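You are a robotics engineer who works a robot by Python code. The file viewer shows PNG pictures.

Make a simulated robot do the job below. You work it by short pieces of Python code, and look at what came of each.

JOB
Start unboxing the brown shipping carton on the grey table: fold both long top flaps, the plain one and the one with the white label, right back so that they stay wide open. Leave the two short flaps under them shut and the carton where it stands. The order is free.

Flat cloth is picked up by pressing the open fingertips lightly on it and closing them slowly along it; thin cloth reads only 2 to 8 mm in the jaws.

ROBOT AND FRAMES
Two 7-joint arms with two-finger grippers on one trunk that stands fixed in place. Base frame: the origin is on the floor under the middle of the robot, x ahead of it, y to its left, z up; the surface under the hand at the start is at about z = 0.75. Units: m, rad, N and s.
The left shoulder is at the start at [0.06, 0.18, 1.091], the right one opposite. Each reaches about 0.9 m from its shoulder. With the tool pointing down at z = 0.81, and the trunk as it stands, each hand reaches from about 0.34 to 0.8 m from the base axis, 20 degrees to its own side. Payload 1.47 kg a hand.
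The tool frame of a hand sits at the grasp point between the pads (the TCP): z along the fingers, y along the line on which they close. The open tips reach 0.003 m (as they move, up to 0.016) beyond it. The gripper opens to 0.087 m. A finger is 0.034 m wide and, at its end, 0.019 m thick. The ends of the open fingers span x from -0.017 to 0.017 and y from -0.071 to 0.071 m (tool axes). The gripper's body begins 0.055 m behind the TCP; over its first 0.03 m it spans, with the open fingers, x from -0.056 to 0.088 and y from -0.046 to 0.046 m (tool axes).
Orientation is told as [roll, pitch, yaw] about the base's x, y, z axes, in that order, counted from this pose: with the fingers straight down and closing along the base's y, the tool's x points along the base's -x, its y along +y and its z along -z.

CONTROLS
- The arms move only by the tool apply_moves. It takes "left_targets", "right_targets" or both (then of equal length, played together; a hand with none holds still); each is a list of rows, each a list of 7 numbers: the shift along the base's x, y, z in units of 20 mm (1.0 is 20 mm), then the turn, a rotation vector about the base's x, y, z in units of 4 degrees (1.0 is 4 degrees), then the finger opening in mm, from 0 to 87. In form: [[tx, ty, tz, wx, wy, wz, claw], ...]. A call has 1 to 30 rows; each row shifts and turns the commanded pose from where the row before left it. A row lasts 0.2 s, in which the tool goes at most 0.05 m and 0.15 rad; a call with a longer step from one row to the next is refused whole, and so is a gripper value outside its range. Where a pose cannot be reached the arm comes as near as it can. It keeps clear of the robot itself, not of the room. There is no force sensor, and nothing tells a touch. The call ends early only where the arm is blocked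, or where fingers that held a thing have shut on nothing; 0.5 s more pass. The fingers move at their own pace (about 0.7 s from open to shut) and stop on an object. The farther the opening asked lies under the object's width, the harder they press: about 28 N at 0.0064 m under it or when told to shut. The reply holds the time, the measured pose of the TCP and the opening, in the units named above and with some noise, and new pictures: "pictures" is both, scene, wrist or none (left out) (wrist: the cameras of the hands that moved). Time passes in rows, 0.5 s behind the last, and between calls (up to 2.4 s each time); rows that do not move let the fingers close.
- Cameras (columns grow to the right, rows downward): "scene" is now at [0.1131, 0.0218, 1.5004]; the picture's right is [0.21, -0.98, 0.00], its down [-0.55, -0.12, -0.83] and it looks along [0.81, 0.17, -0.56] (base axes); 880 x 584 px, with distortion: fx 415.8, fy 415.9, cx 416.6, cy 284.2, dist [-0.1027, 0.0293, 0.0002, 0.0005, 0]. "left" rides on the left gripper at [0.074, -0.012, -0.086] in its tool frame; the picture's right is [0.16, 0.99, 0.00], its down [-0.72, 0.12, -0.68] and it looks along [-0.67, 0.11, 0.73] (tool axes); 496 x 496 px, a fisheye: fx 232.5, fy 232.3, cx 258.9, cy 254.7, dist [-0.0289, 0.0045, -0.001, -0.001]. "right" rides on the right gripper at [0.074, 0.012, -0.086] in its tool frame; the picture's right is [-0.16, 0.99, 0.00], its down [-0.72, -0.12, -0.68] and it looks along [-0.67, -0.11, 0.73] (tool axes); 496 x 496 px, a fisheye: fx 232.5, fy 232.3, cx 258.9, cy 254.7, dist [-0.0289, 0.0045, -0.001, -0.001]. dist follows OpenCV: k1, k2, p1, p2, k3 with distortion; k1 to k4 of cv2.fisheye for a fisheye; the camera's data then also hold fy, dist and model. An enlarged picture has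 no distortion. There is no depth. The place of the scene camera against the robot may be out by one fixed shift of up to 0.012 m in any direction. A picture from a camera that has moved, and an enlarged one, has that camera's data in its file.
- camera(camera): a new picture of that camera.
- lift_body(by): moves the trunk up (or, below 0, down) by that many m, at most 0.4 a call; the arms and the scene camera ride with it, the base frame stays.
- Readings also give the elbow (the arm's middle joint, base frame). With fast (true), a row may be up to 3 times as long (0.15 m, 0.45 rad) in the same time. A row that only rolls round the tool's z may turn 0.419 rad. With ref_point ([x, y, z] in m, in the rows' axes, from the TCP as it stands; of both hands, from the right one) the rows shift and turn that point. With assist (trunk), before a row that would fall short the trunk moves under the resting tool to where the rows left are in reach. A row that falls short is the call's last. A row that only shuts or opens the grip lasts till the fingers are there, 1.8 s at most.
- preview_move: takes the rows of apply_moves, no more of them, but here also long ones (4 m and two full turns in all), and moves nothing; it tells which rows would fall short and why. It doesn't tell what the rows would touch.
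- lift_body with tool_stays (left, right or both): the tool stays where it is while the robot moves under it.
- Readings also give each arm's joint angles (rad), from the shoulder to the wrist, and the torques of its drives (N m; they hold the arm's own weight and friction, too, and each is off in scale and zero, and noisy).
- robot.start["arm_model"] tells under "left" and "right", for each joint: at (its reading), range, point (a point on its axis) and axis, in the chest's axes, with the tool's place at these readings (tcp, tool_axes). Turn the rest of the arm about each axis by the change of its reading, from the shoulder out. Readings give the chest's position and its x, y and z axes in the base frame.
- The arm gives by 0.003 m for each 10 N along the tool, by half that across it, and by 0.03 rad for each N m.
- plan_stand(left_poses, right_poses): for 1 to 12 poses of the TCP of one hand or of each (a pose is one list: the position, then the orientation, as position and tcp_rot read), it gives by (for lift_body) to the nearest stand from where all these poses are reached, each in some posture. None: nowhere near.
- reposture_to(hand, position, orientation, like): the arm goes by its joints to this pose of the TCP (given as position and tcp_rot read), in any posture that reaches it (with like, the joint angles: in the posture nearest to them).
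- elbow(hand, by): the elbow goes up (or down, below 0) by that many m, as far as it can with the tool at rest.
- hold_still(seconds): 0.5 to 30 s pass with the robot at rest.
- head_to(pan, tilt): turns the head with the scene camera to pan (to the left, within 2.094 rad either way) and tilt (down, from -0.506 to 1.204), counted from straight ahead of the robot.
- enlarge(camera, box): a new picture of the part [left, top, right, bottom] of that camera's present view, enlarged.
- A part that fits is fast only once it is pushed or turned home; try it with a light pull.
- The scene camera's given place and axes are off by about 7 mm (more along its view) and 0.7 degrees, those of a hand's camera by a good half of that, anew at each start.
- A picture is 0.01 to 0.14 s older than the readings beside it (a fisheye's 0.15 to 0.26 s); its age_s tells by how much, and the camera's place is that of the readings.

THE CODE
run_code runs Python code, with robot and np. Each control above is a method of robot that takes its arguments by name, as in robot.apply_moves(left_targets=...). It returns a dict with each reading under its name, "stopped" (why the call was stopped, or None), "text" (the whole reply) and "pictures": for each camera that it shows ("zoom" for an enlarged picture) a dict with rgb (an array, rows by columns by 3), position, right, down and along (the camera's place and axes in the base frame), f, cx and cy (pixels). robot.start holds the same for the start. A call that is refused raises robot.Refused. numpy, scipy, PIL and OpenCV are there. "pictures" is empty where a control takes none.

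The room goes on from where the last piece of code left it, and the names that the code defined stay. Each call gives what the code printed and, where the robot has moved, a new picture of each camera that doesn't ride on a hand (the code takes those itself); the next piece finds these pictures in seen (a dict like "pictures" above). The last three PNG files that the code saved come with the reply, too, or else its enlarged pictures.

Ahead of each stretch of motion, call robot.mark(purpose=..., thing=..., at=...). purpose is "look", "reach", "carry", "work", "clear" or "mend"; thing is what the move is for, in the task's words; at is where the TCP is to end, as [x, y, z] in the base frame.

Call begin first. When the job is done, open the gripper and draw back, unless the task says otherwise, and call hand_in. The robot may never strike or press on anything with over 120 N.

Request:
begin()

```text
The code runs in /workdir/runs/start0.
t: 0.0
left_position: [0.5934, 0.2674, 1.1942]
left_tcp_rot: [0.0, 0.0, 0.002]
left_width: 0.0866
left_joint angles: [-0.038, 0.463, -0.005, 1.223, -0.349, 1.473, 0.072]
left_joint torques: [-6.76, -15.82, 3.17, -6.96, 0.08, -0.05, -0.02]
left_elbow: [0.2536, 0.2774, 1.3813]
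right_position: [0.4633, -0.189, 1.2215]
right_tcp_rot: [0.001, 0.0, 0.001]
right_width: 0.0866
right_joint angles: [-0.175, 0.124, 0.08, 1.705, -0.353, 1.417, 0.328]
right_joint torques: [-3.74, -10.49, 3.8, -7.37, 0.09, -0.03, 0.04]
right_elbow: [0.1431, -0.2869, 1.4344]
trunk travel left (down, up): [-0.09, 0.14]
chest position: [0.03, 0.0, 1.0912]
chest axes: [[1.0, 0.0, 0.0], [0.0, 1.0, 0.0], [0.0, 0.0, 1.0]]
head pan, tilt: [0.209, 0.592]
at 0 s; pictures: scene
```

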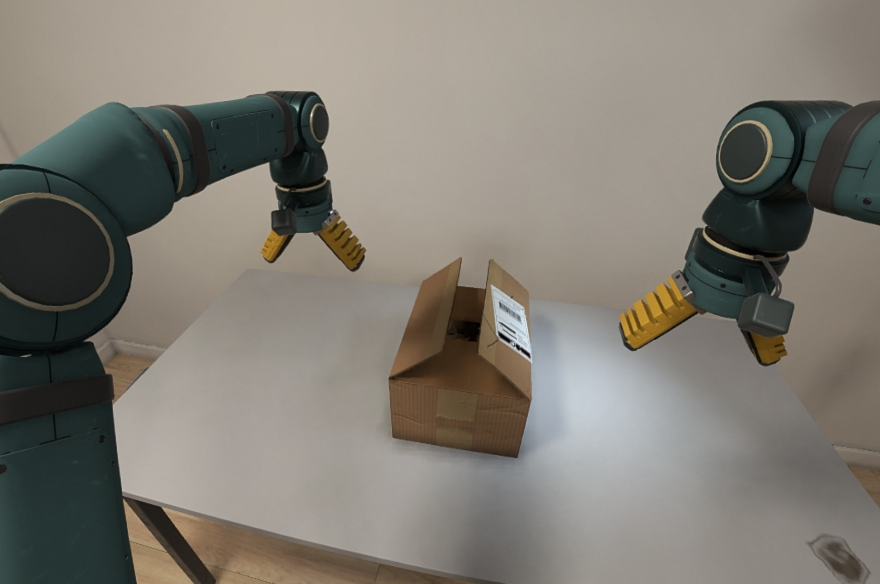

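```python
from PIL import Image
import cv2
print(robot.start.keys())
s=robot.start['pictures']['scene']
print({k:v for k,v in s.items() if k!='rgb'})
z=robot.enlarge(camera='scene',box=[350,240,570,470])
zp=z['pictures']['zoom']; print({k:v for k,v in zp.items() if k!='rgb'}, zp['rgb'].shape)
Image.fromarray(zp['rgb']).save('z0.png')
L0=robot.camera(camera='left')['pictures']['left']; R0=robot.camera(camera='right')['pictures']['right']
for n,p in (('l0',L0),('r0',R0)):
    print({k:v for k,v in p.items() if k!='rgb'})
    Image.fromarray(p['rgb']).resize((992,992),Image.LANCZOS).save(n+'.png')
print(robot.start['arm_model'])
```

```text
dict_keys(['stopped', 'text', 't', 'left_position', 'left_tcp_rot', 'left_width', 'left_joint angles', 'left_joint torques', 'left_elbow', 'right_position', 'right_tcp_rot', 'right_width', 'right_joint angles', 'right_joint torques', 'right_elbow', 'trunk travel left (down, up)', 'chest position', 'chest axes', 'head pan, tilt', 'pictures', 'arm_model'])
{'position': array([0.1131, 0.0218, 1.5004]), 'right': array([ 0.2074, -0.9783,  0.    ]), 'down': array([-0.5458, -0.1157, -0.8299]), 'along': array([ 0.8119,  0.1721, -0.5579]), 'f': 415.8, 'cx': 416.6, 'cy': 284.2, 'fy': 415.9, 'dist': array([-0.1027,  0.0293,  0.0002,  0.0005,  0.    ]), 'model': 'radial', 'age_s': 0.031}
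{'position': array([0.1131, 0.0218, 1.5004]), 'right': array([ 0.2074, -0.9783,  0.    ]), 'down': array([-0.5458, -0.1157, -0.8299]), 'along': array([ 0.8119,  0.1721, -0.5579]), 'f': 1018.8, 'cx': 329.3, 'cy': 109.8, 'age_s': 0.031} (580, 880, 3)
{'position': array([0.5193, 0.2552, 1.2803]), 'right': array([-1.578e-01,  9.874e-01,  7.000e-04]), 'down': array([0.7242, 0.1153, 0.6799]), 'along': array([ 0.6713,  0.1078, -0.7333]), 'f': 232.5, 'cx': 258.9, 'cy': 254.7, 'fy': 232.3, 'dist': array([-0.0289,  0.0045, -0.001 , -0.001 ]), 'model': 'fisheye', 'age_s': 0.232}
{'position': array([ 0.3901, -0.1783,  1.3098]), 'right': array([ 1.591e-01,  9.872e-01, -8.000e-04]), 'down': array([ 0.7243, -0.1162,  0.6797]), 'along': array([ 0.6709, -0.1087, -0.7335]), 'f': 232.5, 'cx': 258.9, 'cy': 254.7, 'fy': 232.3, 'dist': array([-0.0289,  0.0045, -0.001 , -0.001 ]), 'model': 'fisheye', 'age_s': 0.233}
{'left': {'at': [-0.03892, 0.46234, -0.00559, 1.22417, -0.34907, 1.47358, 0.07138], 'range': [[-2.25147, 2.25147], [-1.46608, 2.05949], [-2.56563, 2.56563], [0.03491, 2.56563], [-2.86234, 2.86234], [-2.00713, 2.00713], [-3.00197, 3.00197]], 'point': [[0.03, 0.1229, -0.1556], [0.03, 0.1797, 0.0], [0.0787, 0.2114, 0.0925], [0.2258, 0.2787, 0.2929], [0.3369, 0.2836, 0.3175], [0.5637, 0.2674, 0.2954], [0.5637, 0.2674, 0.2254]], 'axis': [[0.0, 0.3429, 0.9394], [0.0389, 0.9387, -0.3426], [-0.4457, -0.2906, -0.8467], [0.0339, 0.9397, -0.3404], [-0.9928, 0.071, 0.097], [0.0713, 0.9975, 0.0], [-0.0001, 0.0, 1.0]], 'slides': [False, False, False, False, False, False, False], 'tcp': [0.5637, 0.2674, 0.103], 'tool_axes': [[-1.0, 0.0, -0.0001], [0.0, 1.0, 0.0], [0.0001, 0.0, -1.0]]}, 'right': {'at': [-0.17488, 0.12322, 0.08081, 1.70449, -0.35256, 1.41633, 0.3283], 'range': [[-2.25147, 2.25147],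 [-1.46608, 2.05949], [-2.56563, 2.56563], [0.03491, 2.56563], [-2.86234, 2.86234], [-2.00713, 2.00713], [-3.00197, 3.00197]], 'point': [[0.03, -0.1229, -0.1556], [0.03, -0.1797, 0.0], [0.0432, -0.2147, 0.1026], [0.1101, -0.2858, 0.3409], [0.22, -0.2621, 0.3592], [0.4337, -0.1893, 0.3241], [0.4337, -0.1893, 0.2541]], 'axis': [[0.0, 0.3429, -0.9394], [-0.174, 0.925, 0.3377], [0.121, -0.3202, 0.9396], [-0.2523, 0.9055, 0.3411], [0.9354, 0.3186, -0.1538], [-0.3224, 0.9466, 0.0], [0.0, 0.0, -1.0]], 'slides': [False, False, False, False, False, False, False], 'tcp': [0.4337, -0.1893, 0.1317], 'tool_axes': [[-1.0, 0.0, 0.0], [0.0, 1.0, 0.0], [0.0, 0.0, -1.0]]}}
at 0 s; pictures: z0.png, l0.png, r0.png
```

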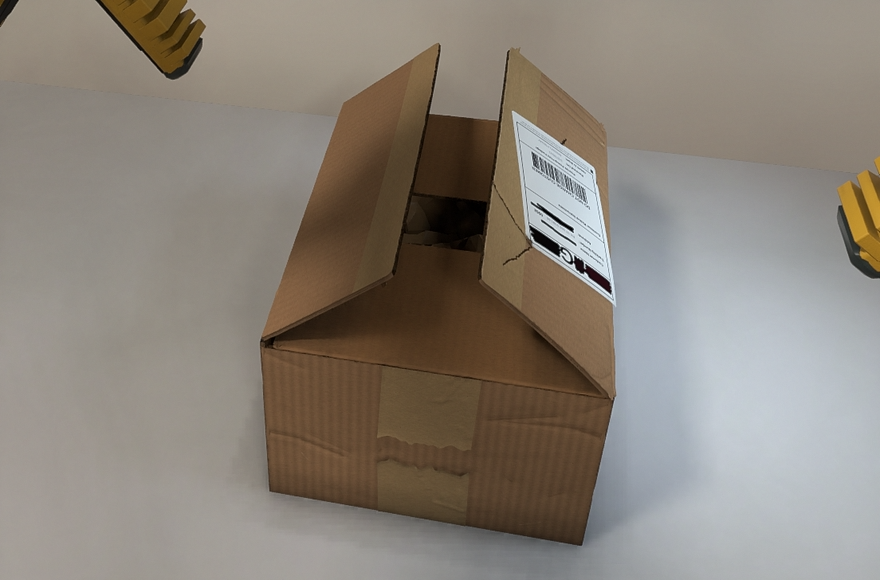

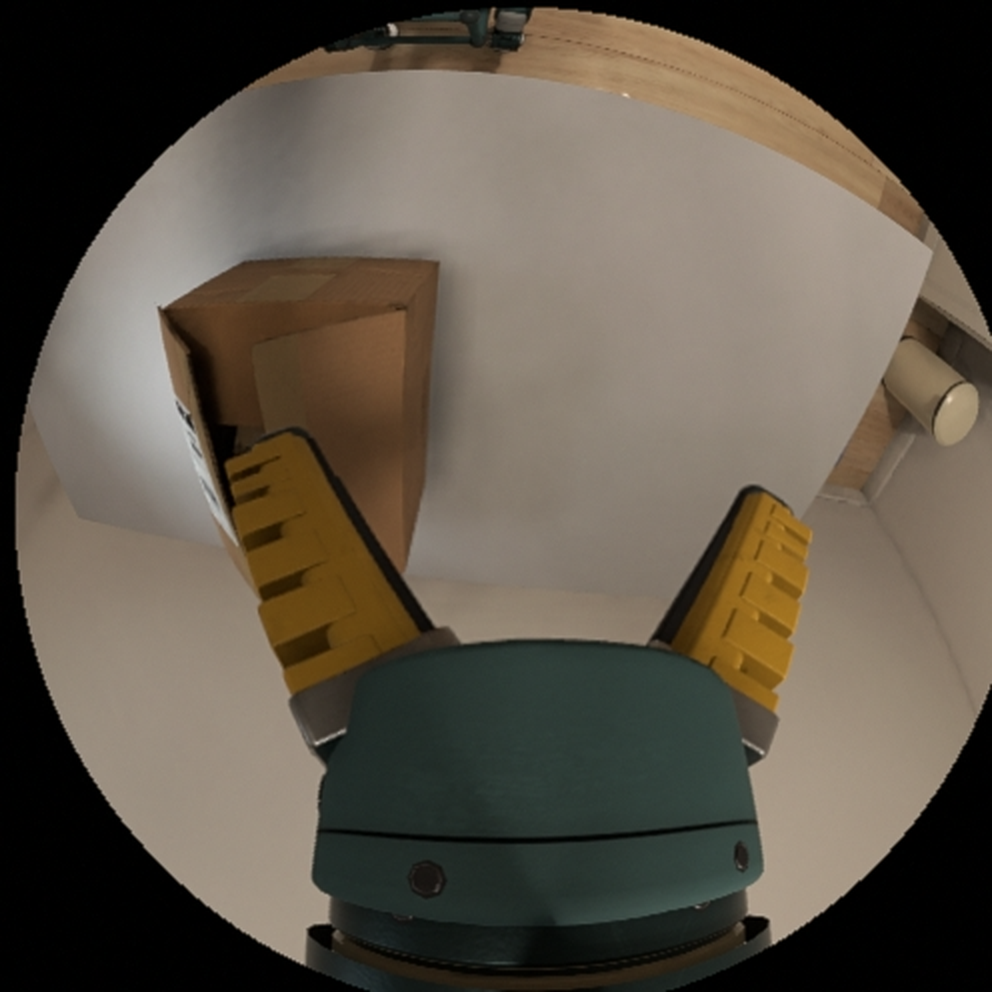

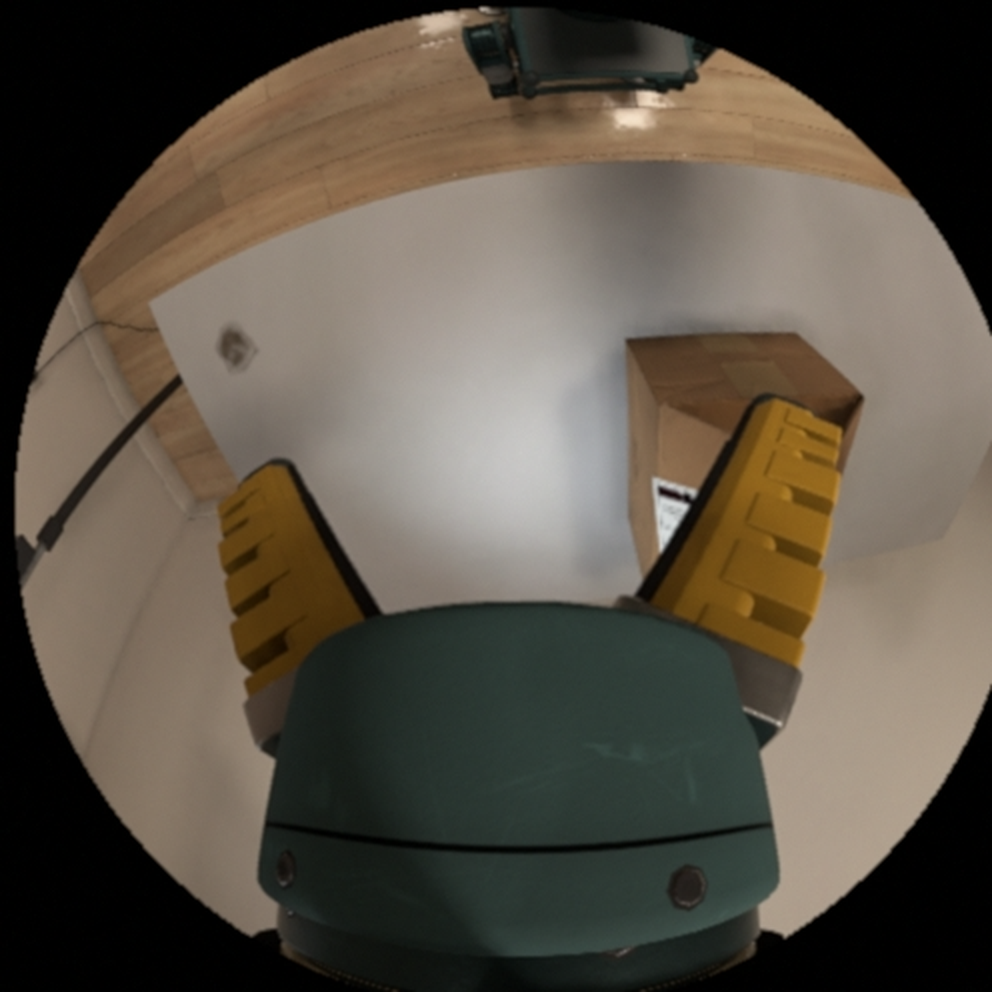

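```python
def ray(p,u,v):
    K=np.array([[p['f'],0,p['cx']],[0,p.get('fy',p['f']),p['cy']],[0,0,1.]])
    pt=np.array([[[u,v]]],float)
    if p.get('model')=='fisheye': x,y=cv2.fisheye.undistortPoints(pt,K,np.array(p['dist']))[0,0]
    elif 'dist' in p: x,y=cv2.undistortPoints(pt,K,np.array(p['dist']))[0,0]
    else: x,y=(u-p['cx'])/p['f'],(v-p['cy'])/p['f']
    d=p['along']+x*p['right']+y*p['down']; return np.array(p['position']),d/np.linalg.norm(d)
def proj(p,P):
    P=np.atleast_2d(P)-p['position']; c=np.stack([P@p['right'],P@p['down'],P@p['along']],1)
    K=np.array([[p['f'],0,p['cx']],[0,p.get('fy',p['f']),p['cy']],[0,0,1.]])
    if p.get('model')=='fisheye': return cv2.fisheye.projectPoints(c[None],np.zeros(3),np.zeros(3),K,np.array(p['dist']))[0][0]
    return cv2.projectPoints(c,np.zeros(3),np.zeros(3),K,np.array(p.get('dist',np.zeros(5))))[0][:,0]
def tri(*rs):
    A=sum(np.eye(3)-np.outer(d,d) for o,d in rs); b=sum((np.eye(3)-np.outer(d,d))@o for o,d in rs)
    P=np.linalg.solve(A,b); return P,[round(float(np.linalg.norm(np.cross(P-o,d))),4) for o,d in rs]
def onz(p,u,v,z):
    o,d=ray(p,u,v); return o+d*(z-o[2])/d[2]
np.set_printoptions(precision=4,suppress=True)
ZL=robot.enlarge(camera='left',box=[60,110,240,310])['pictures']['zoom']
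ZR=robot.enlarge(camera='right',box=[295,150,445,300])['pictures']['zoom']
Image.fromarray(ZL['rgb']).resize((ZL['rgb'].shape[1]*2,ZL['rgb'].shape[0]*2),Image.LANCZOS).save('zl.png')
Image.fromarray(ZR['rgb']).resize((ZR['rgb'].shape[1]*2,ZR['rgb'].shape[0]*2),Image.LANCZOS).save('zr.png')
print(ZL['rgb'].shape,ZR['rgb'].shape)
for uv in [(270,491),(582,545)]: print(onz(zp,*uv,0.75))
```

```text
(496, 496, 3) (496, 496, 3)
[0.6278 0.1823 0.75  ]
[ 0.6314 -0.0769  0.75  ]
at 0 s; pictures: zl.png, zr.png
```

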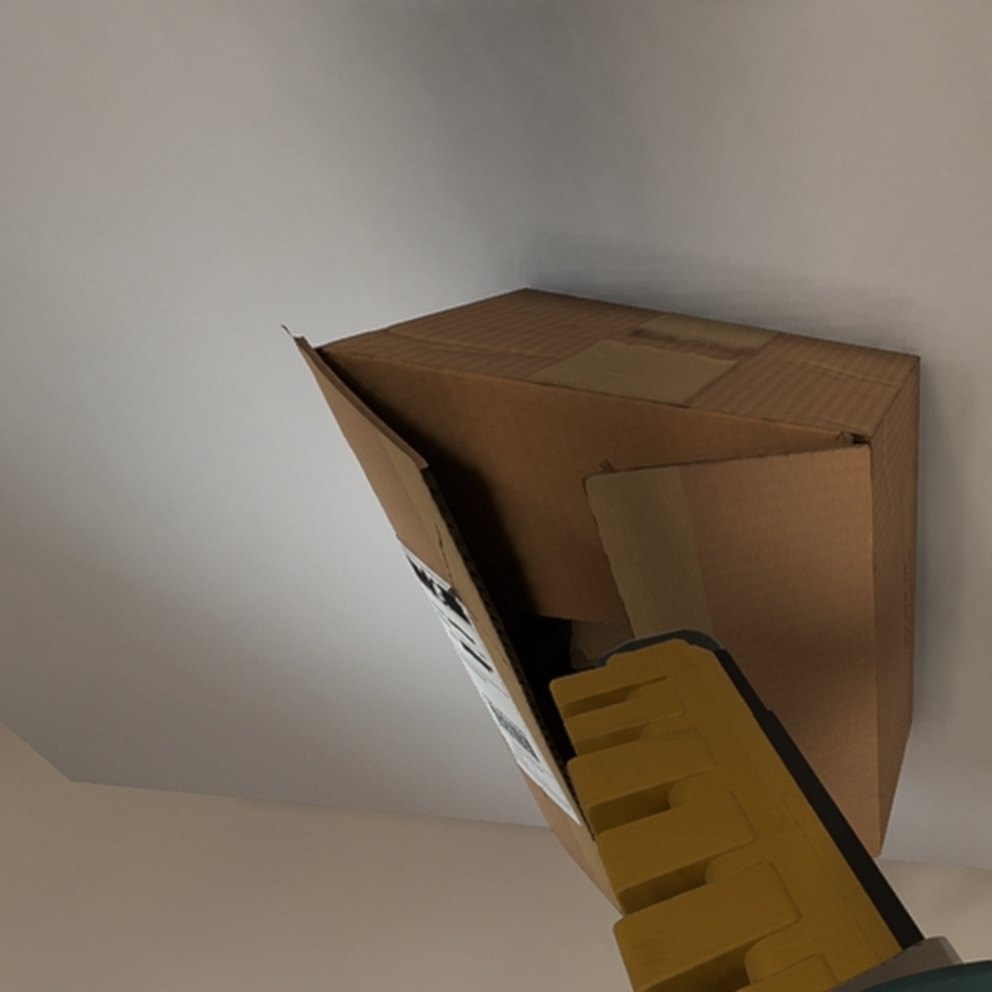

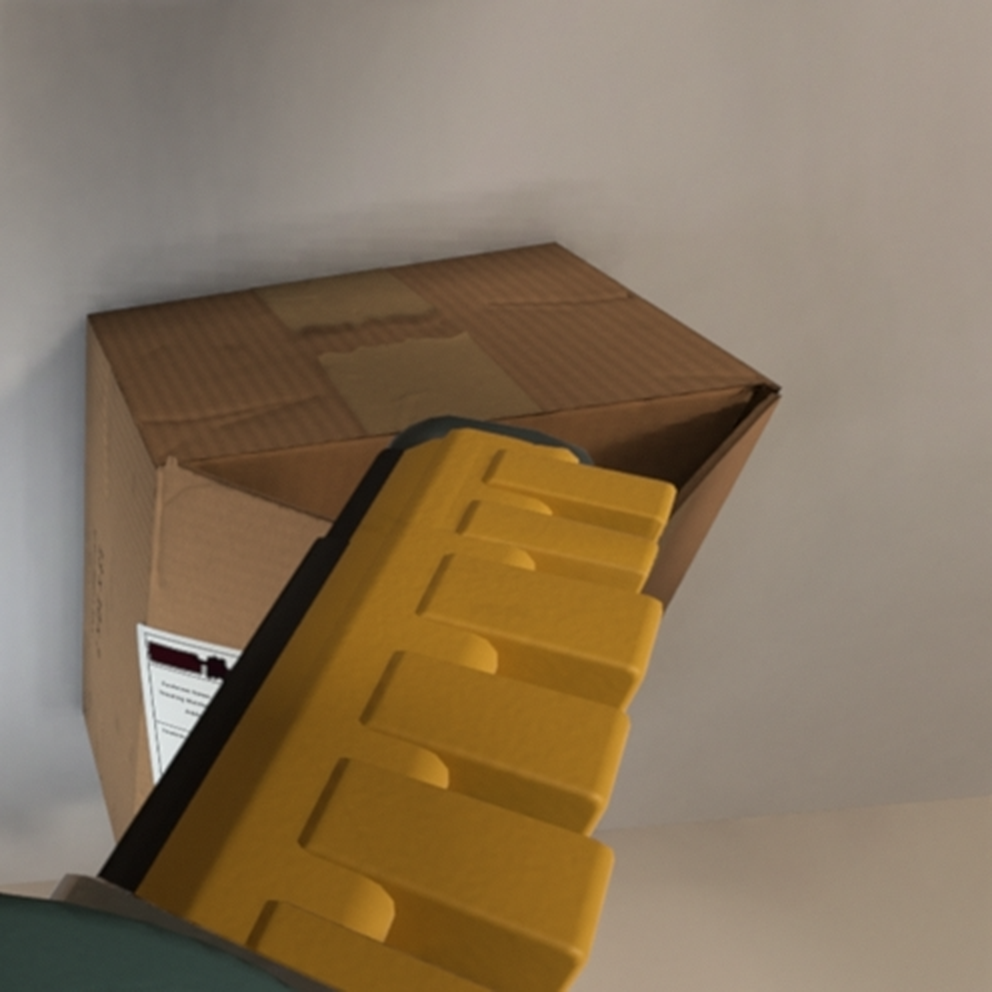

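```python
h=lambda u,v:((u-.5)/2,(v-.5)/2)
pts={
'botL':[(zp,270,491),(ZL,*h(919,356)),(ZR,*h(556,242))],
'botR':[(zp,582,545),(ZL,*h(526,289)),(ZR,*h(88,315))],
'topL':[(zp,261,342),(ZL,*h(871,438)),(ZR,*h(780,388))],
'topR':[(zp,613,400),(ZL,*h(305,348)),(ZR,*h(158,466))],
'flapL':[(zp,393,274),(ZL,*h(586,478))],
'flapR':[(zp,481,279),(ZL,*h(426,467))],
}
T={}
for k,v in pts.items():
    T[k],e=tri(*[ray(*a) for a in v]); print(k,T[k],e)
    if len(v)==3: print('   hands only',tri(*[ray(*a) for a in v[1:]]))
print('far flapL',onz(zp,438,43,T['flapL'][2]),'far flapR',onz(zp,510,50,T['flapR'][2]))
print('far topL',onz(zp,343,102,T['topL'][2]),'far topR',onz(zp,605,125,T['topR'][2]))
print('far botL',onz(ZL,*h(913,722),T['botL'][2]),'far botR',onz(ZR,*h(84,712),T['botR'][2]))
print('far topL',onz(ZL,*h(879,856),T['topL'][2]))
print('short', onz(zp,402,244,T['topL'][2]),onz(zp,482,252,T['topL'][2]),onz(zp,412,194,T['topL'][2]),onz(zp,430,114,T['topL'][2]))
for i,b in enumerate([[380,330,470,400],[460,330,550,410],[410,250,540,330]]):
    q=robot.enlarge(camera='scene',box=b)['pictures']['zoom']; Image.fromarray(q['rgb']).save(f'q{i}.png')
```

```text
botL [0.6376 0.1857 0.7385] [0.0018, 0.0061, 0.005]
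   hands only (array([0.6377, 0.1858, 0.7407]), [0.0054, 0.0054])
botR [ 0.6403 -0.076   0.7362] [0.0027, 0.0057, 0.0067]
   hands only (array([ 0.6402, -0.0744,  0.7362]), [0.0061, 0.0061])
topL [0.6383 0.1863 0.9195] [0.001, 0.0042, 0.0033]
   hands only (array([0.6384, 0.1861, 0.9204]), [0.0037, 0.0037])
topR [ 0.6392 -0.0752  0.9158] [0.0012, 0.0058, 0.0057]
   hands only (array([ 0.6393, -0.0744,  0.9163]), [0.0057, 0.0057])
flapL [0.6467 0.0876 1.0016] [0.0018, 0.0018]
flapR [0.6519 0.0265 1.0034] [0.0012, 0.0012]
far flapL [0.9748 0.0964 1.0016] far flapR [0.9727 0.027  1.0034]
far topL [0.9756 0.1901 0.9195] far topR [ 0.9945 -0.0749  0.9158]
far botL [0.9811 0.1878 0.7385] far botR [ 0.9685 -0.0741  0.7362]
far topL [0.9788 0.1854 0.9195]
short [0.7703 0.0976 0.9195] [0.7743 0.0298 0.9195] [0.8397 0.0989 0.9195] [0.9723 0.0993 0.9195]
at 0 s; pictures: q0.png, q1.png, q2.png
```

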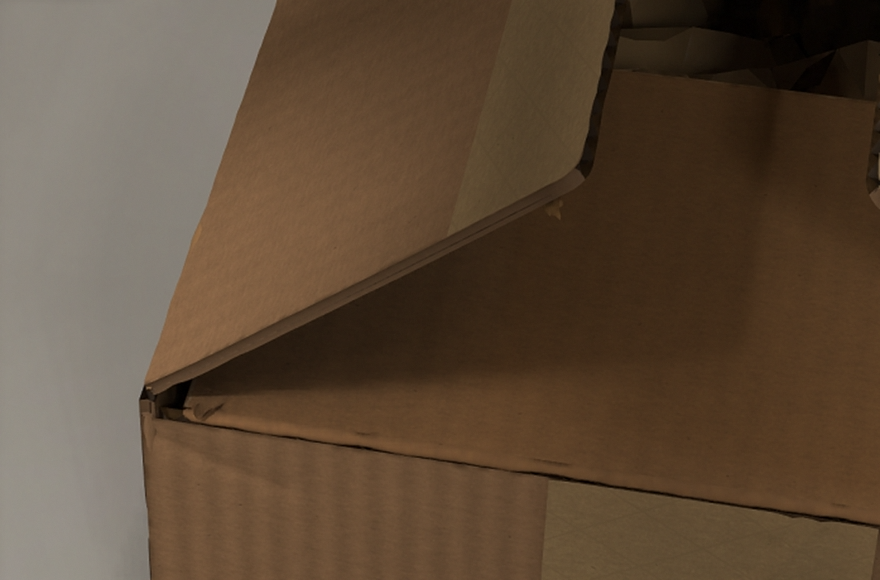

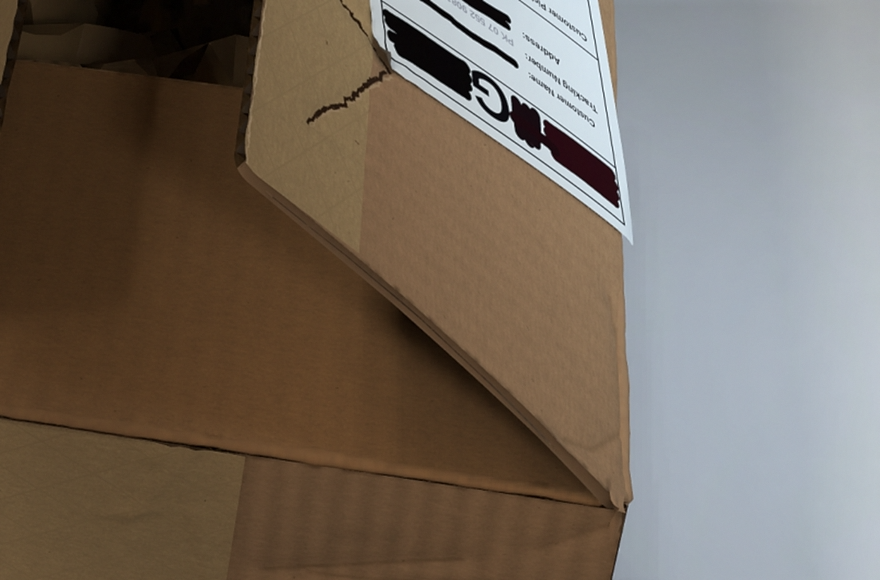

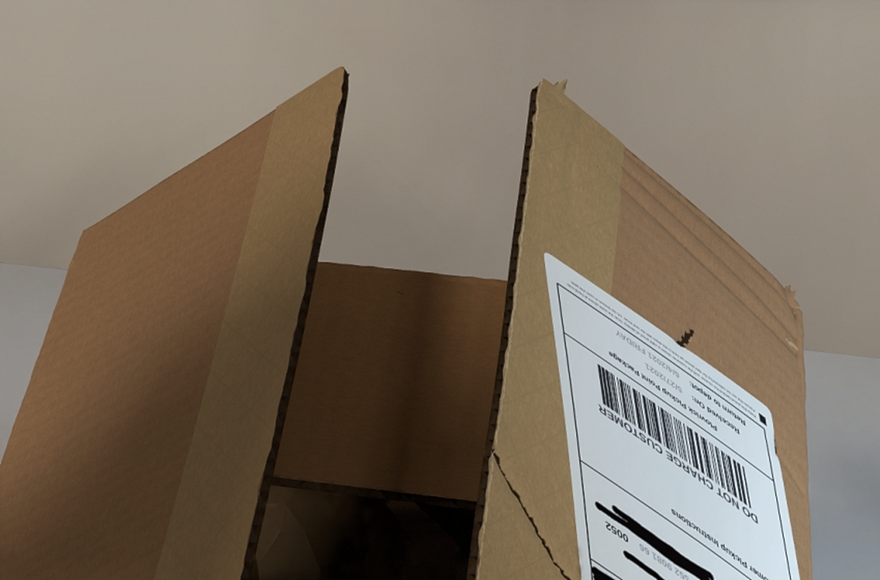

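```python
G1=robot.enlarge(camera='scene',box=[600,230,810,380])['pictures']['zoom']
G2=robot.enlarge(camera='scene',box=[245,180,385,280])['pictures']['zoom']
from scipy.spatial.transform import Rotation as Rot
R0m=np.diag([-1.,1,-1])
def toolR(rpy): return Rot.from_euler('xyz',rpy).as_matrix()@R0m
for n,G,hand in (('g1',G1,'right'),('g2',G2,'left')):
    im=G['rgb'].copy(); p=np.array(robot.start[hand+'_position']); R=toolR(robot.start[hand+'_tcp_rot'])
    for q in [(0,0,0),(0,.0433,0),(0,-.0433,0),(.017,.0433,0),(.017,-.0433,0),(-.017,.0433,0),(-.017,-.0433,0),(0,0,-.055),(0,0,-.1224),(0,0,-.1924)]:
        u,v=proj(G,p+R@np.array(q))[0]; cv2.circle(im,(int(round(u)),int(round(v))),3,(255,0,0),-1)
    Image.fromarray(im).save(n+'.png')
```

```text
at 0 s; pictures: g1.png, g2.png
```

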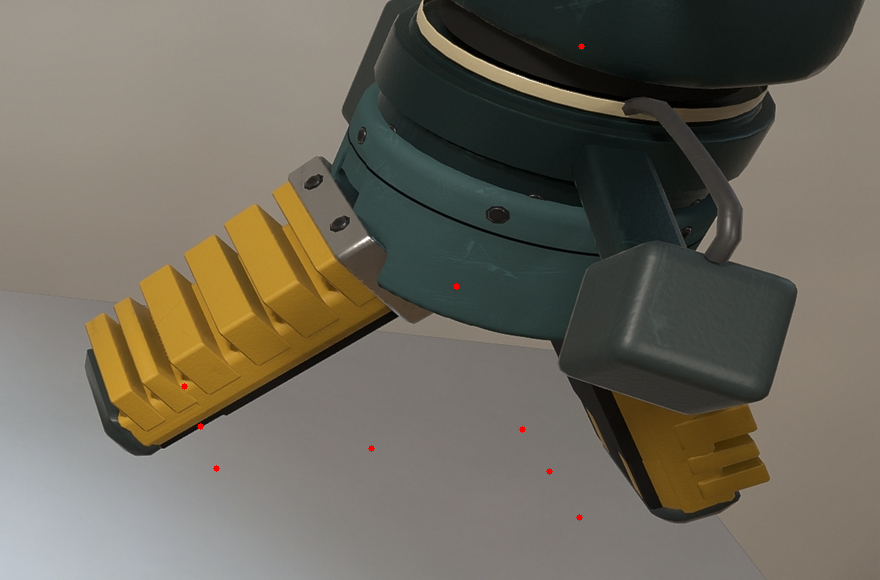

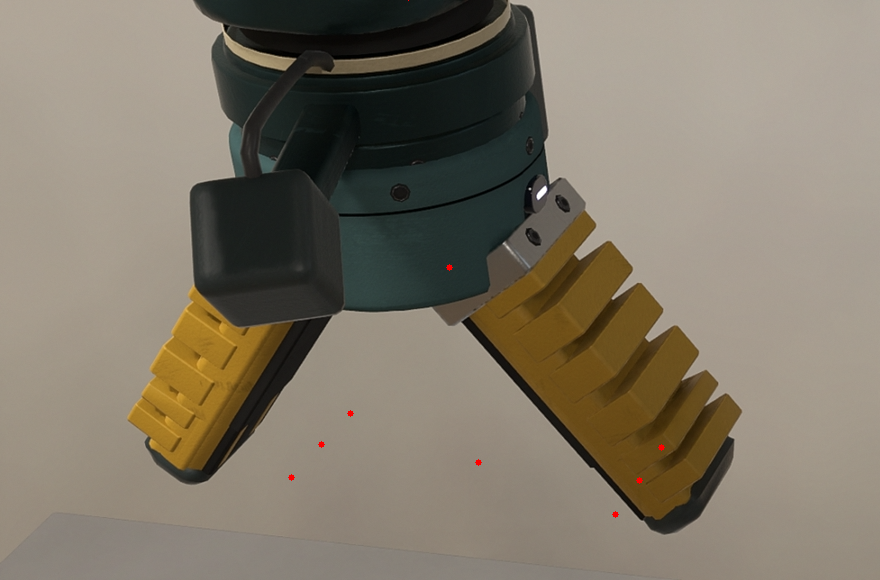

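```python
from scipy.spatial.transform import Slerp
cmd={h_:(np.array(robot.start[h_+'_position']),toolR(robot.start[h_+'_tcp_rot'])) for h_ in('left','right')}
SG={'left':1,'right':-1}
HG={'left':np.array([0.184,0.921]),'right':np.array([-0.073,0.921])}
XC=0.725; PITCH=10; FL=0.13
def handR(hand,al):
    return (Rot.from_euler('x',SG[hand]*al,degrees=True)*Rot.from_euler('y',-PITCH,degrees=True)).as_matrix()@R0m
prof=np.array([(0,.016),(.008,.016),(.018,.010),(.023,-.003),(.033,-.055)])
def outline():
    o=np.concatenate([np.linspace(a,b,20) for a,b in zip(prof[:-1],prof[1:])]); return np.concatenate([o,o*[-1,1]])
def alpha(th): return float(np.interp(th,[40,90,180,250],[14,6,-14,-30]))
def arc_pose(hand,th,r=None,al=None):
    s=SG[hand]; t=np.radians(th); al=alpha(th) if al is None else al
    if r is None: r=float(np.interp(th,[40,90,150,200,250],[.118,.112,.105,.098,.092]))
    er=np.array([-s*np.cos(t),np.sin(t)]); en=np.array([s*np.sin(t),np.cos(t)]); R=handR(hand,al)
    o=outline(); w=np.outer(o[:,0],R[1:,1])+np.outer(o[:,1],R[1:,2])
    m=(r+w@er)<=FL; n=-(w@en)[m].max()-.003
    yz=HG[hand]+r*er+n*en
    return np.array([XC,*yz]),R
def rows(hand,poses,g):
    p,R=cmd[hand]; out=[]; g=np.broadcast_to(g,len(poses))
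    for (q,Q),gg in zip(poses,g):
        out.append([*((q-p)/.02),*(np.degrees(Rot.from_matrix(Q@R.T).as_rotvec())/4),gg]); p,R=q,Q
    return [[float(x) for x in r] for r in out]
def ease(n): 
    u=np.arange(1,n+1)/n; return u*u*(3-2*u)
def curve(a,b,n,via=()):
    P=[a[0],*[np.array(v) for v in via],b[0]]; sl=Slerp([0,1],Rot.from_matrix([a[1],b[1]])); out=[]
    for u in ease(n):
        Q=P
        while len(Q)>1: Q=[(1-u)*x+u*y for x,y in zip(Q[:-1],Q[1:])]
        out.append((Q[0],sl(u).as_matrix()))
    return out
def go(pictures='wrist',**k):
    r=robot.apply_moves(pictures=pictures,**{h_+'_targets':rows(h_,*v) for h_,v in k.items()})
    print('stopped',r['stopped'],'t',r['t'])
    for h_,v in k.items():
        cmd[h_]=v[0][-1]
        print(h_,'cmd',cmd[h_][0],Rot.from_matrix(cmd[h_][1]@R0m).as_euler('xyz'))
    print(r['text']); return r
for hand in('left','right'):
    for th in (30,40,60,90,120,150,180,210,230,250): print(hand,th,arc_pose(hand,th)[0])
    pre=(np.array([XC-.008,.057-SG[hand]*.012,1.05]),handR(hand,12))
    ps=[pre]+[arc_pose(hand,t) for t in range(40,251,10)]
    print(robot.preview_move(**{hand+'_targets':rows(hand,ps,0)})['text'])
```

```text
left 30 [0.725  0.0517 0.9278]
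left 40 [0.725  0.0631 0.9605]
left 60 [0.725  0.0944 1.0027]
left 90 [0.725  0.1575 1.033 ]
left 120 [0.725  0.2179 1.0267]
left 150 [0.725  0.2641 0.9923]
left 180 [0.725  0.2848 0.9412]
left 210 [0.725  0.2777 0.8898]
left 230 [0.725  0.2605 0.862 ]
left 250 [0.725  0.2362 0.8421]
every row is in reach
right 30 [0.725  0.0593 0.9278]
right 40 [0.725  0.0479 0.9605]
right 60 [0.725  0.0166 1.0027]
right 90 [ 0.725  -0.0465  1.033 ]
right 120 [ 0.725  -0.1069  1.0267]
right 150 [ 0.725  -0.1531  0.9923]
right 180 [ 0.725  -0.1738  0.9412]
right 210 [ 0.725  -0.1667  0.8898]
right 230 [ 0.725  -0.1495  0.862 ]
right 250 [ 0.725  -0.1252  0.8421]
every row is in reach
at 0 s; pictures: scene
```

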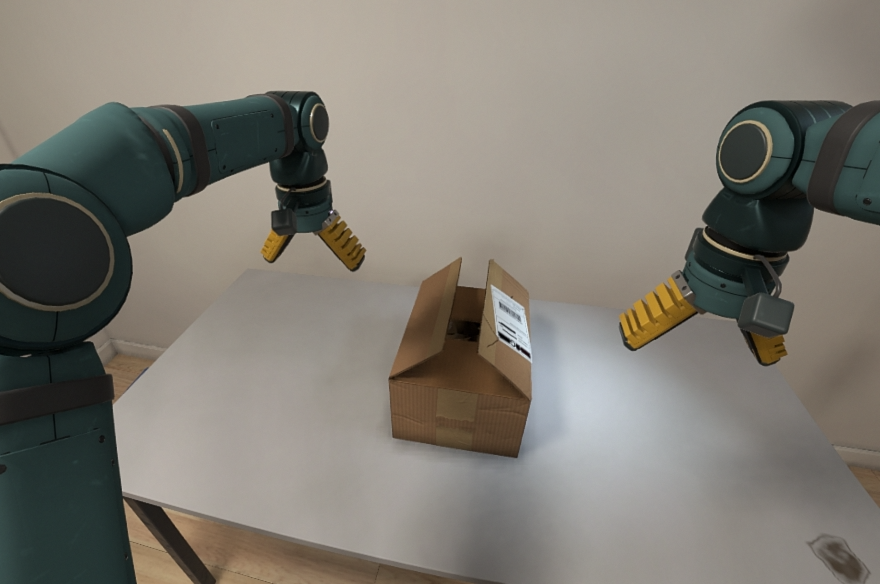

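```python
pre=(np.array([XC-.011,.052,1.045]),handR('left',8))
robot.mark(purpose='reach',thing='plain long top flap',at=pre[0].tolist())
r=go(left=(curve(cmd['left'],pre,11,via=[(.69,.06,1.17)]),np.clip(np.linspace(70,-60,11),0,87)))
L1=r['pictures']['left']; Image.fromarray(L1['rgb']).resize((992,992),Image.LANCZOS).save('l1.png')
Z1=robot.enlarge(camera='scene',box=[350,220,570,420])['pictures']['zoom']; Image.fromarray(Z1['rgb']).save('z1.png')
```

```text
stopped None t 2.7
left cmd [0.714 0.052 1.045] [ 0.1418 -0.1728 -0.0245]
t: 2.7
left_position: [0.7139, 0.0509, 1.0433]
left_tcp_rot: [0.141, -0.172, -0.024]
left_width: 0.0
left_joint angles: [-0.326, 0.986, -0.054, 0.965, -0.508, 1.203, 0.443]
left_joint torques: [-8.53, -21.25, 2.22, -7.08, -0.15, -0.29, -0.08]
left_elbow: [0.3688, 0.143, 1.2866]
right_position: [0.4632, -0.1889, 1.2216]
right_tcp_rot: [0.001, 0.0, 0.001]
right_width: 0.0866
right_joint angles: [-0.175, 0.124, 0.08, 1.705, -0.353, 1.417, 0.328]
right_joint torques: [-3.74, -10.28, 3.8, -7.13, 0.02, -0.04, 0.04]
right_elbow: [0.1431, -0.2869, 1.4344]
left joints allow a turn about the tool's z of: [3.665, -2.967]
trunk travel left (down, up): [-0.09, 0.14]
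chest position: [0.03, 0.0001, 1.0912]
chest axes: [[1.0, 0.0, 0.0], [0.0, 1.0, -0.0001], [0.0, 0.0001, 1.0]]
head pan, tilt: [0.209, 0.592]
at 3 s; pictures: scene, l1.png, z1.png
```

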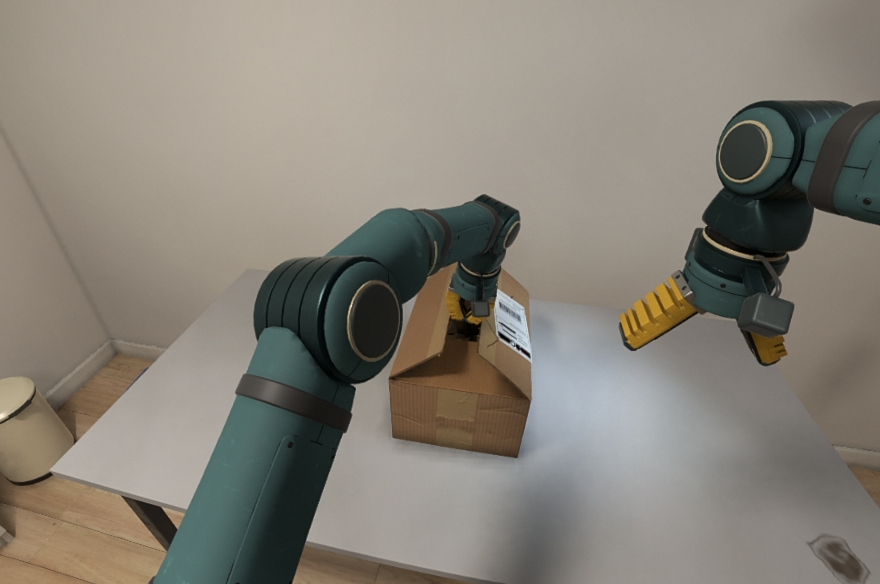

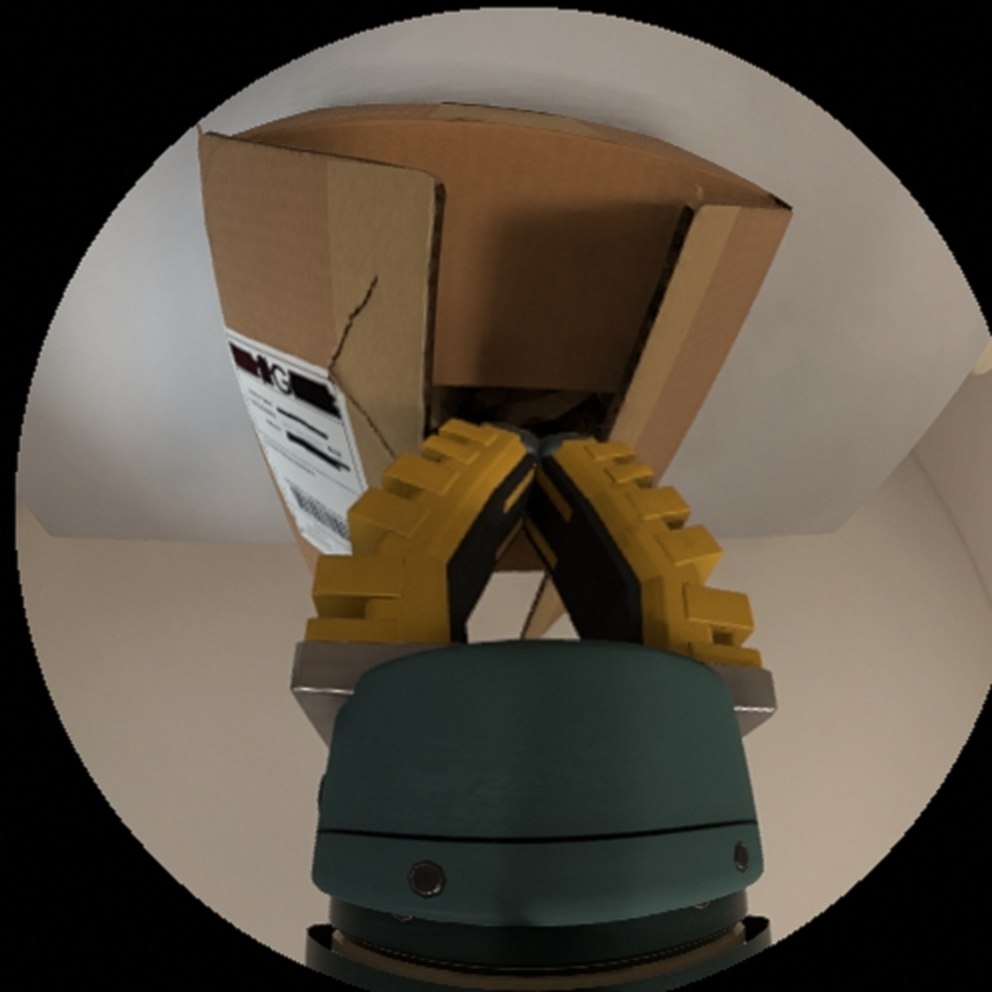

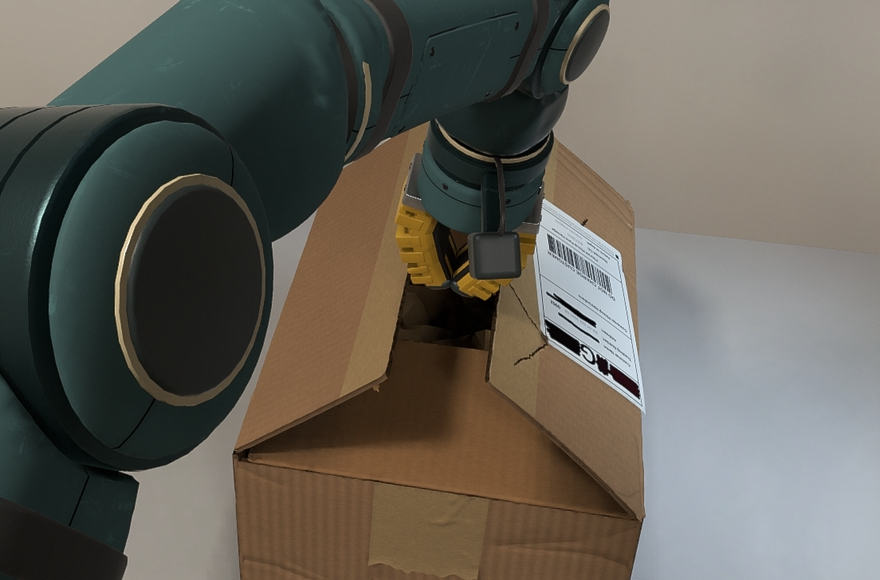

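```python
p=np.array(r['left_position']);R=toolR(r['left_tcp_rot'])
def on_tool_x(pic,u,v,x=0.017):
    o,d=ray(pic,u,v); o=R.T@(o-p); d=R.T@d; return o+d*(x-o[0])/d[0]
for uv in [(540,445),(585,436),(628,447),(652,472),(688,508),(722,552),(753,622),(775,700),(490,424),(440,430),(420,447),(385,480),(350,515),(313,590),(293,685)]:
    print(uv,on_tool_x(L1,*h(*uv)))
pts2={'topL':pts['topL']+[(L1,*h(792,208))],'topR':pts['topR']+[(L1,*h(200,137))],'flapL':pts['flapL']+[(L1,*h(697,206))],'flapR':pts['flapR']+[(L1,*h(434,178))]}
for k,v in pts2.items(): print(k,tri(*[ray(*a) for a in v]), tri(ray(*v[1]),ray(*v[-1])))
for uv in [(684,208),(645,320),(608,435),(444,186),(437,300),(430,420)]: print(uv,onz(L1,*h(*uv),1.0))
print('short flap edge',onz(L1,*h(440,385),.92),onz(L1,*h(612,392),.92))
Z=robot.enlarge(camera='scene',box=[430,255,530,345])['pictures']['zoom']; Image.fromarray(Z['rgb']).save('z2.png')
Rr=robot.camera(camera='right')['pictures']['right']; Image.fromarray(Rr['rgb']).resize((992,992),Image.LANCZOS).save('r1.png')
```

```text
(540, 445) [ 0.017   0.0034 -0.0038]
(585, 436) [0.017  0.0144 0.0026]
(628, 447) [0.017  0.0249 0.0008]
(652, 472) [ 0.017   0.029  -0.0079]
(688, 508) [ 0.017   0.035  -0.0188]
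(722, 552) [ 0.017   0.0395 -0.0309]
(753, 622) [ 0.017   0.0409 -0.0477]
(775, 700) [ 0.017   0.0405 -0.0634]
(490, 424) [ 0.017  -0.0079  0.002 ]
(440, 430) [ 0.017  -0.0187 -0.0029]
(420, 447) [ 0.017 -0.022 -0.01 ]
(385, 480) [ 0.017  -0.0268 -0.0217]
(350, 515) [ 0.017 -0.031 -0.032]
(313, 590) [ 0.017  -0.0328 -0.0487]
(293, 685) [ 0.017  -0.0316 -0.0648]
topL (array([0.6398, 0.1871, 0.9191]), [0.002, 0.0035, 0.0043, 0.0035]) (array([0.6417, 0.1858, 0.9237]), [0.0006, 0.0006])
topR (array([ 0.6385, -0.0757,  0.9171]), [0.0008, 0.006, 0.0057, 0.002]) (array([ 0.6396, -0.0707,  0.9268]), [0.0027, 0.0027])
flapL (array([0.6449, 0.0892, 1.0048]), [0.0028, 0.0019, 0.0019]) (array([0.6451, 0.0898, 1.0078]), [0.0003, 0.0003])
flapR (array([0.6507, 0.0269, 1.0043]), [0.0009, 0.0017, 0.0009]) (array([0.6505, 0.0275, 1.0062]), [0.0011, 0.0011])
(684, 208) [0.6479 0.0905 1.    ]
(645, 320) [0.6856 0.0909 1.    ]
(608, 435) [0.7346 0.0936 1.    ]
(444, 186) [0.6528 0.0295 1.    ]
(437, 300) [0.6859 0.0303 1.    ]
(430, 420) [0.7309 0.03   1.    ]
short flap edge [0.7787 0.0345 0.92  ] [0.7766 0.1298 0.92  ]
at 3 s; pictures: z2.png, r1.png
```

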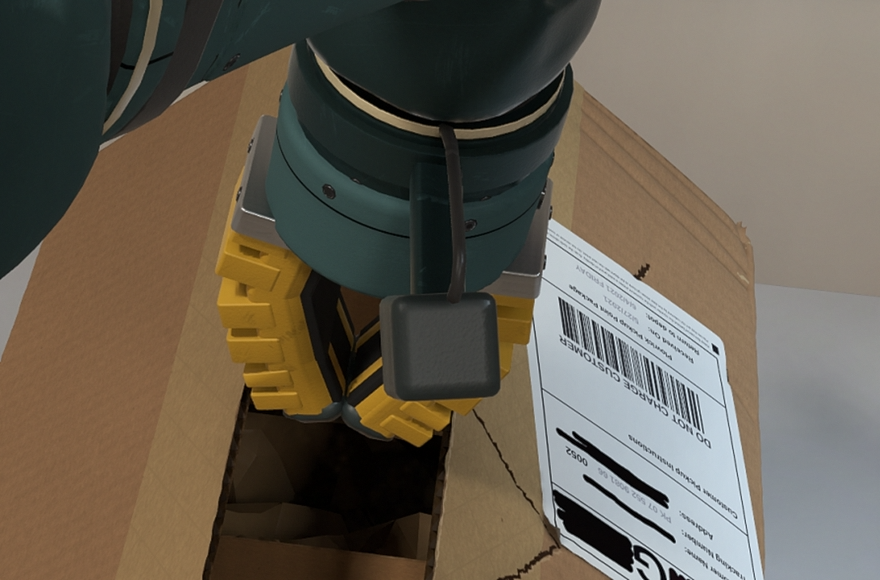

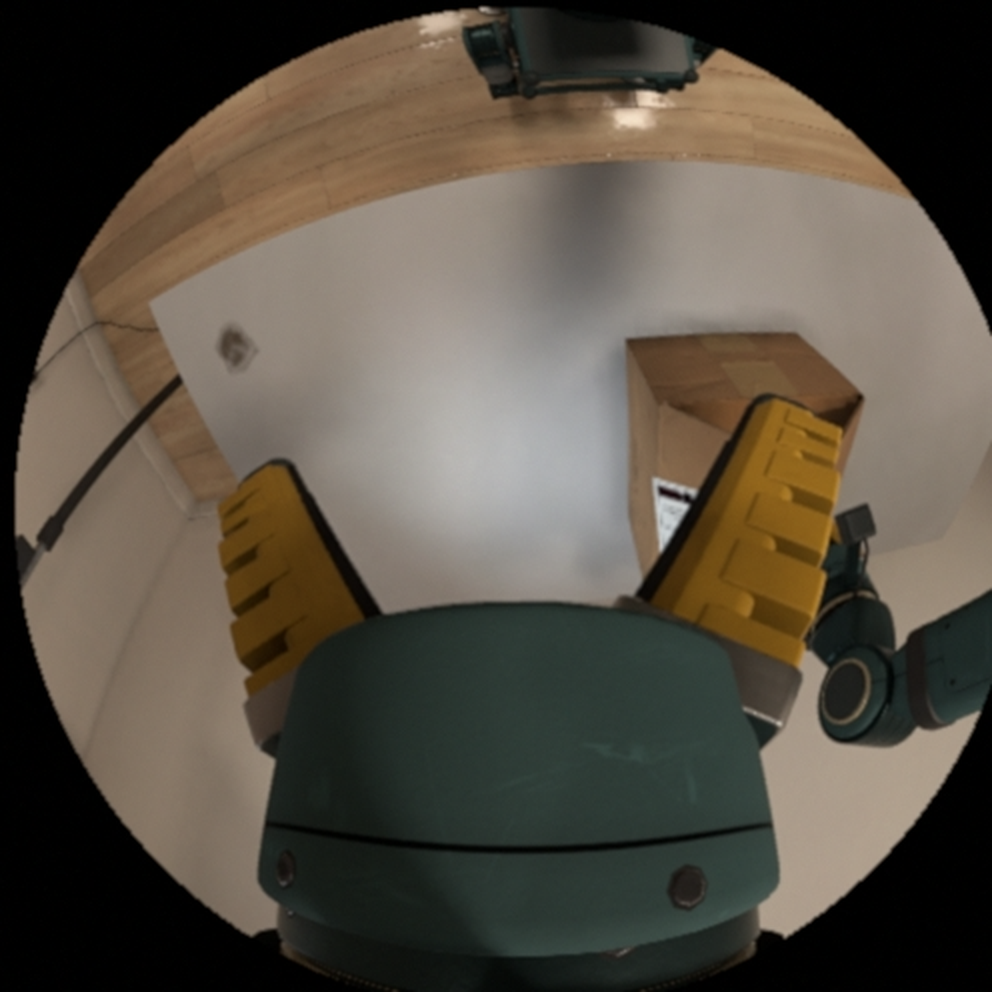

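```python
HG={'left':np.array([0.185,0.922]),'right':np.array([-0.072,0.922])}
def handR(hand,al):
    s=SG[hand]
    return (Rot.from_euler('x',s*al,degrees=True)*Rot.from_euler('y',-PITCH,degrees=True)*Rot.from_euler('z',-90*s,degrees=True)).as_matrix()@R0m
prof=np.array([(0,.008),(.012,.008),(.017,.002),(.017,-.055)])
def alpha(th): return float(np.interp(th,[40,90,180,250],[14,6,-14,-30]))
def arc_pose(hand,th,r=None,al=None):
    s=SG[hand]; t=np.radians(th); al=alpha(th) if al is None else al
    if r is None: r=float(np.interp(th,[40,60,90,150,200,250],[.128,.116,.106,.103,.098,.095]))
    er=np.array([-s*np.cos(t),np.sin(t)]); en=np.array([s*np.sin(t),np.cos(t)]); R=handR(hand,al)
    o=outline(); w=np.outer(o[:,0],R[1:,0])+np.outer(o[:,1],R[1:,2])
    m=(r+w@er)<=FL; n=-(w@en)[m].max()-.003
    return np.array([XC,*(HG[hand]+r*er+n*en)]),R
for th in (40,45,50,60,70,90,120,150,180,210,230,250): print(th,arc_pose('left',th)[0])
ent=(np.array([XC,.067,.977]),handR('left',14))
a=cmd['left']; sl=Slerp([0,1],Rot.from_matrix([a[1],ent[1]]))
ur=[.05,.135,.225,.315,.405,.495,.585,.675,.765,.855,.935,.985,1,1]
up=[.01,.03,.06,.09,.13,.17,.22,.28,.35,.45,.58,.73,.88,1]
p1=[(a[0]+(ent[0]-a[0])*b,sl(c).as_matrix()) for b,c in zip(up,ur)]
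p2=[arc_pose('left',t) for t in (44,50,57,64,70)]
pv=robot.preview_move(left_targets=rows('left',p1+p2+[arc_pose('left',t) for t in range(90,251,20)],0)); print(pv['text'])
if 'every row is in reach' in pv['text']:
    robot.mark(purpose='reach',thing='plain long top flap',at=ent[0].tolist())
    r=go(left=(p1,0),pictures='none')
    if r['stopped'] is None:
        robot.mark(purpose='work',thing='plain long top flap',at=p2[-1][0].tolist())
        r=go(left=(p2,0))
        Image.fromarray(r['pictures']['left']['rgb']).resize((992,992),Image.LANCZOS).save('l2.png')
    Z=robot.enlarge(camera='scene',box=[350,240,570,470])['pictures']['zoom']; Image.fromarray(Z['rgb']).save('z2.png')
```

```text
40 [0.725  0.0713 0.9857]
45 [0.725  0.0784 0.9922]
50 [0.725  0.0871 0.9992]
60 [0.725  0.1052 1.0099]
70 [0.725  0.1247 1.0199]
90 [0.725  0.1649 1.028 ]
120 [0.725  0.221  1.0219]
150 [0.725  0.2659 0.9878]
180 [0.725  0.285  0.9355]
210 [0.725  0.2757 0.8843]
230 [0.725  0.2584 0.858 ]
250 [0.725  0.2332 0.8385]
every row is in reach
stopped None t 5.9
left cmd [0.725 0.067 0.977] [ 0.1745  0.2443 -1.5708]
t: 5.9
left_position: [0.7266, 0.0675, 0.9745]
left_tcp_rot: [0.173, 0.242, -1.57]
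left_width: 0.0
left_joint angles: [-0.213, 1.096, 0.117, 0.965, -0.789, 1.19, -1.012]
left_joint torques: [-9.09, -22.73, 3.09, -6.71, -0.22, -0.11, -0.02]
left_elbow: [0.3915, 0.1524, 1.241]
right_position: [0.4634, -0.189, 1.2215]
right_tcp_rot: [0.001, 0.0, 0.001]
right_width: 0.0866
right_joint angles: [-0.175, 0.124, 0.08, 1.705, -0.353, 1.417, 0.328]
right_joint torques: [-3.99, -10.53, 4.0, -7.17, 0.11, 0.0, 0.07]
right_elbow: [0.1431, -0.2869, 1.4344]
left joints allow a turn about the tool's z of: [2.094, -4.538]
trunk travel left (down, up): [-0.09, 0.14]
chest position: [0.0301, 0.0, 1.0912]
chest axes: [[1.0, 0.0, -0.0001], [0.0, 1.0, 0.0], [0.0001, 0.0, 1.0]]
head pan, tilt: [0.209, 0.592]
stopped None t 7.4
left cmd [0.725  0.1247 1.0199] [ 0.1745  0.1606 -1.5708]
t: 7.4
left_position: [0.7245, 0.1247, 1.0194]
left_tcp_rot: [0.172, 0.159, -1.571]
left_width: 0.0
left_joint angles: [-0.112, 0.962, 0.161, 1.019, -0.724, 1.185, -1.127]
left_joint torques: [-8.53, -21.65, 3.72, -6.64, -0.1, -0.24, -0.02]
left_elbow: [0.3771, 0.2004, 1.2694]
right_position: [0.4633, -0.189, 1.2215]
right_tcp_rot: [0.001, 0.0, 0.001]
right_width: 0.0866
right_joint angles: [-0.175, 0.124, 0.08, 1.705, -0.353, 1.417, 0.328]
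right_joint torques: [-4.05, -10.34, 3.59, -7.31, 0.02, 0.03, 0.06]
right_elbow: [0.1431, -0.2869, 1.4344]
left joints allow a turn about the tool's z of: [1.92, -4.712]
trunk travel left (down, up): [-0.09, 0.14]
chest position: [0.0301, -0.0001, 1.0912]
chest axes: [[1.0, 0.0, -0.0001], [0.0, 1.0, 0.0001], [0.0001, -0.0001, 1.0]]
head pan, tilt: [0.209, 0.592]
at 7 s; pictures: scene, l2.png, z2.png
```

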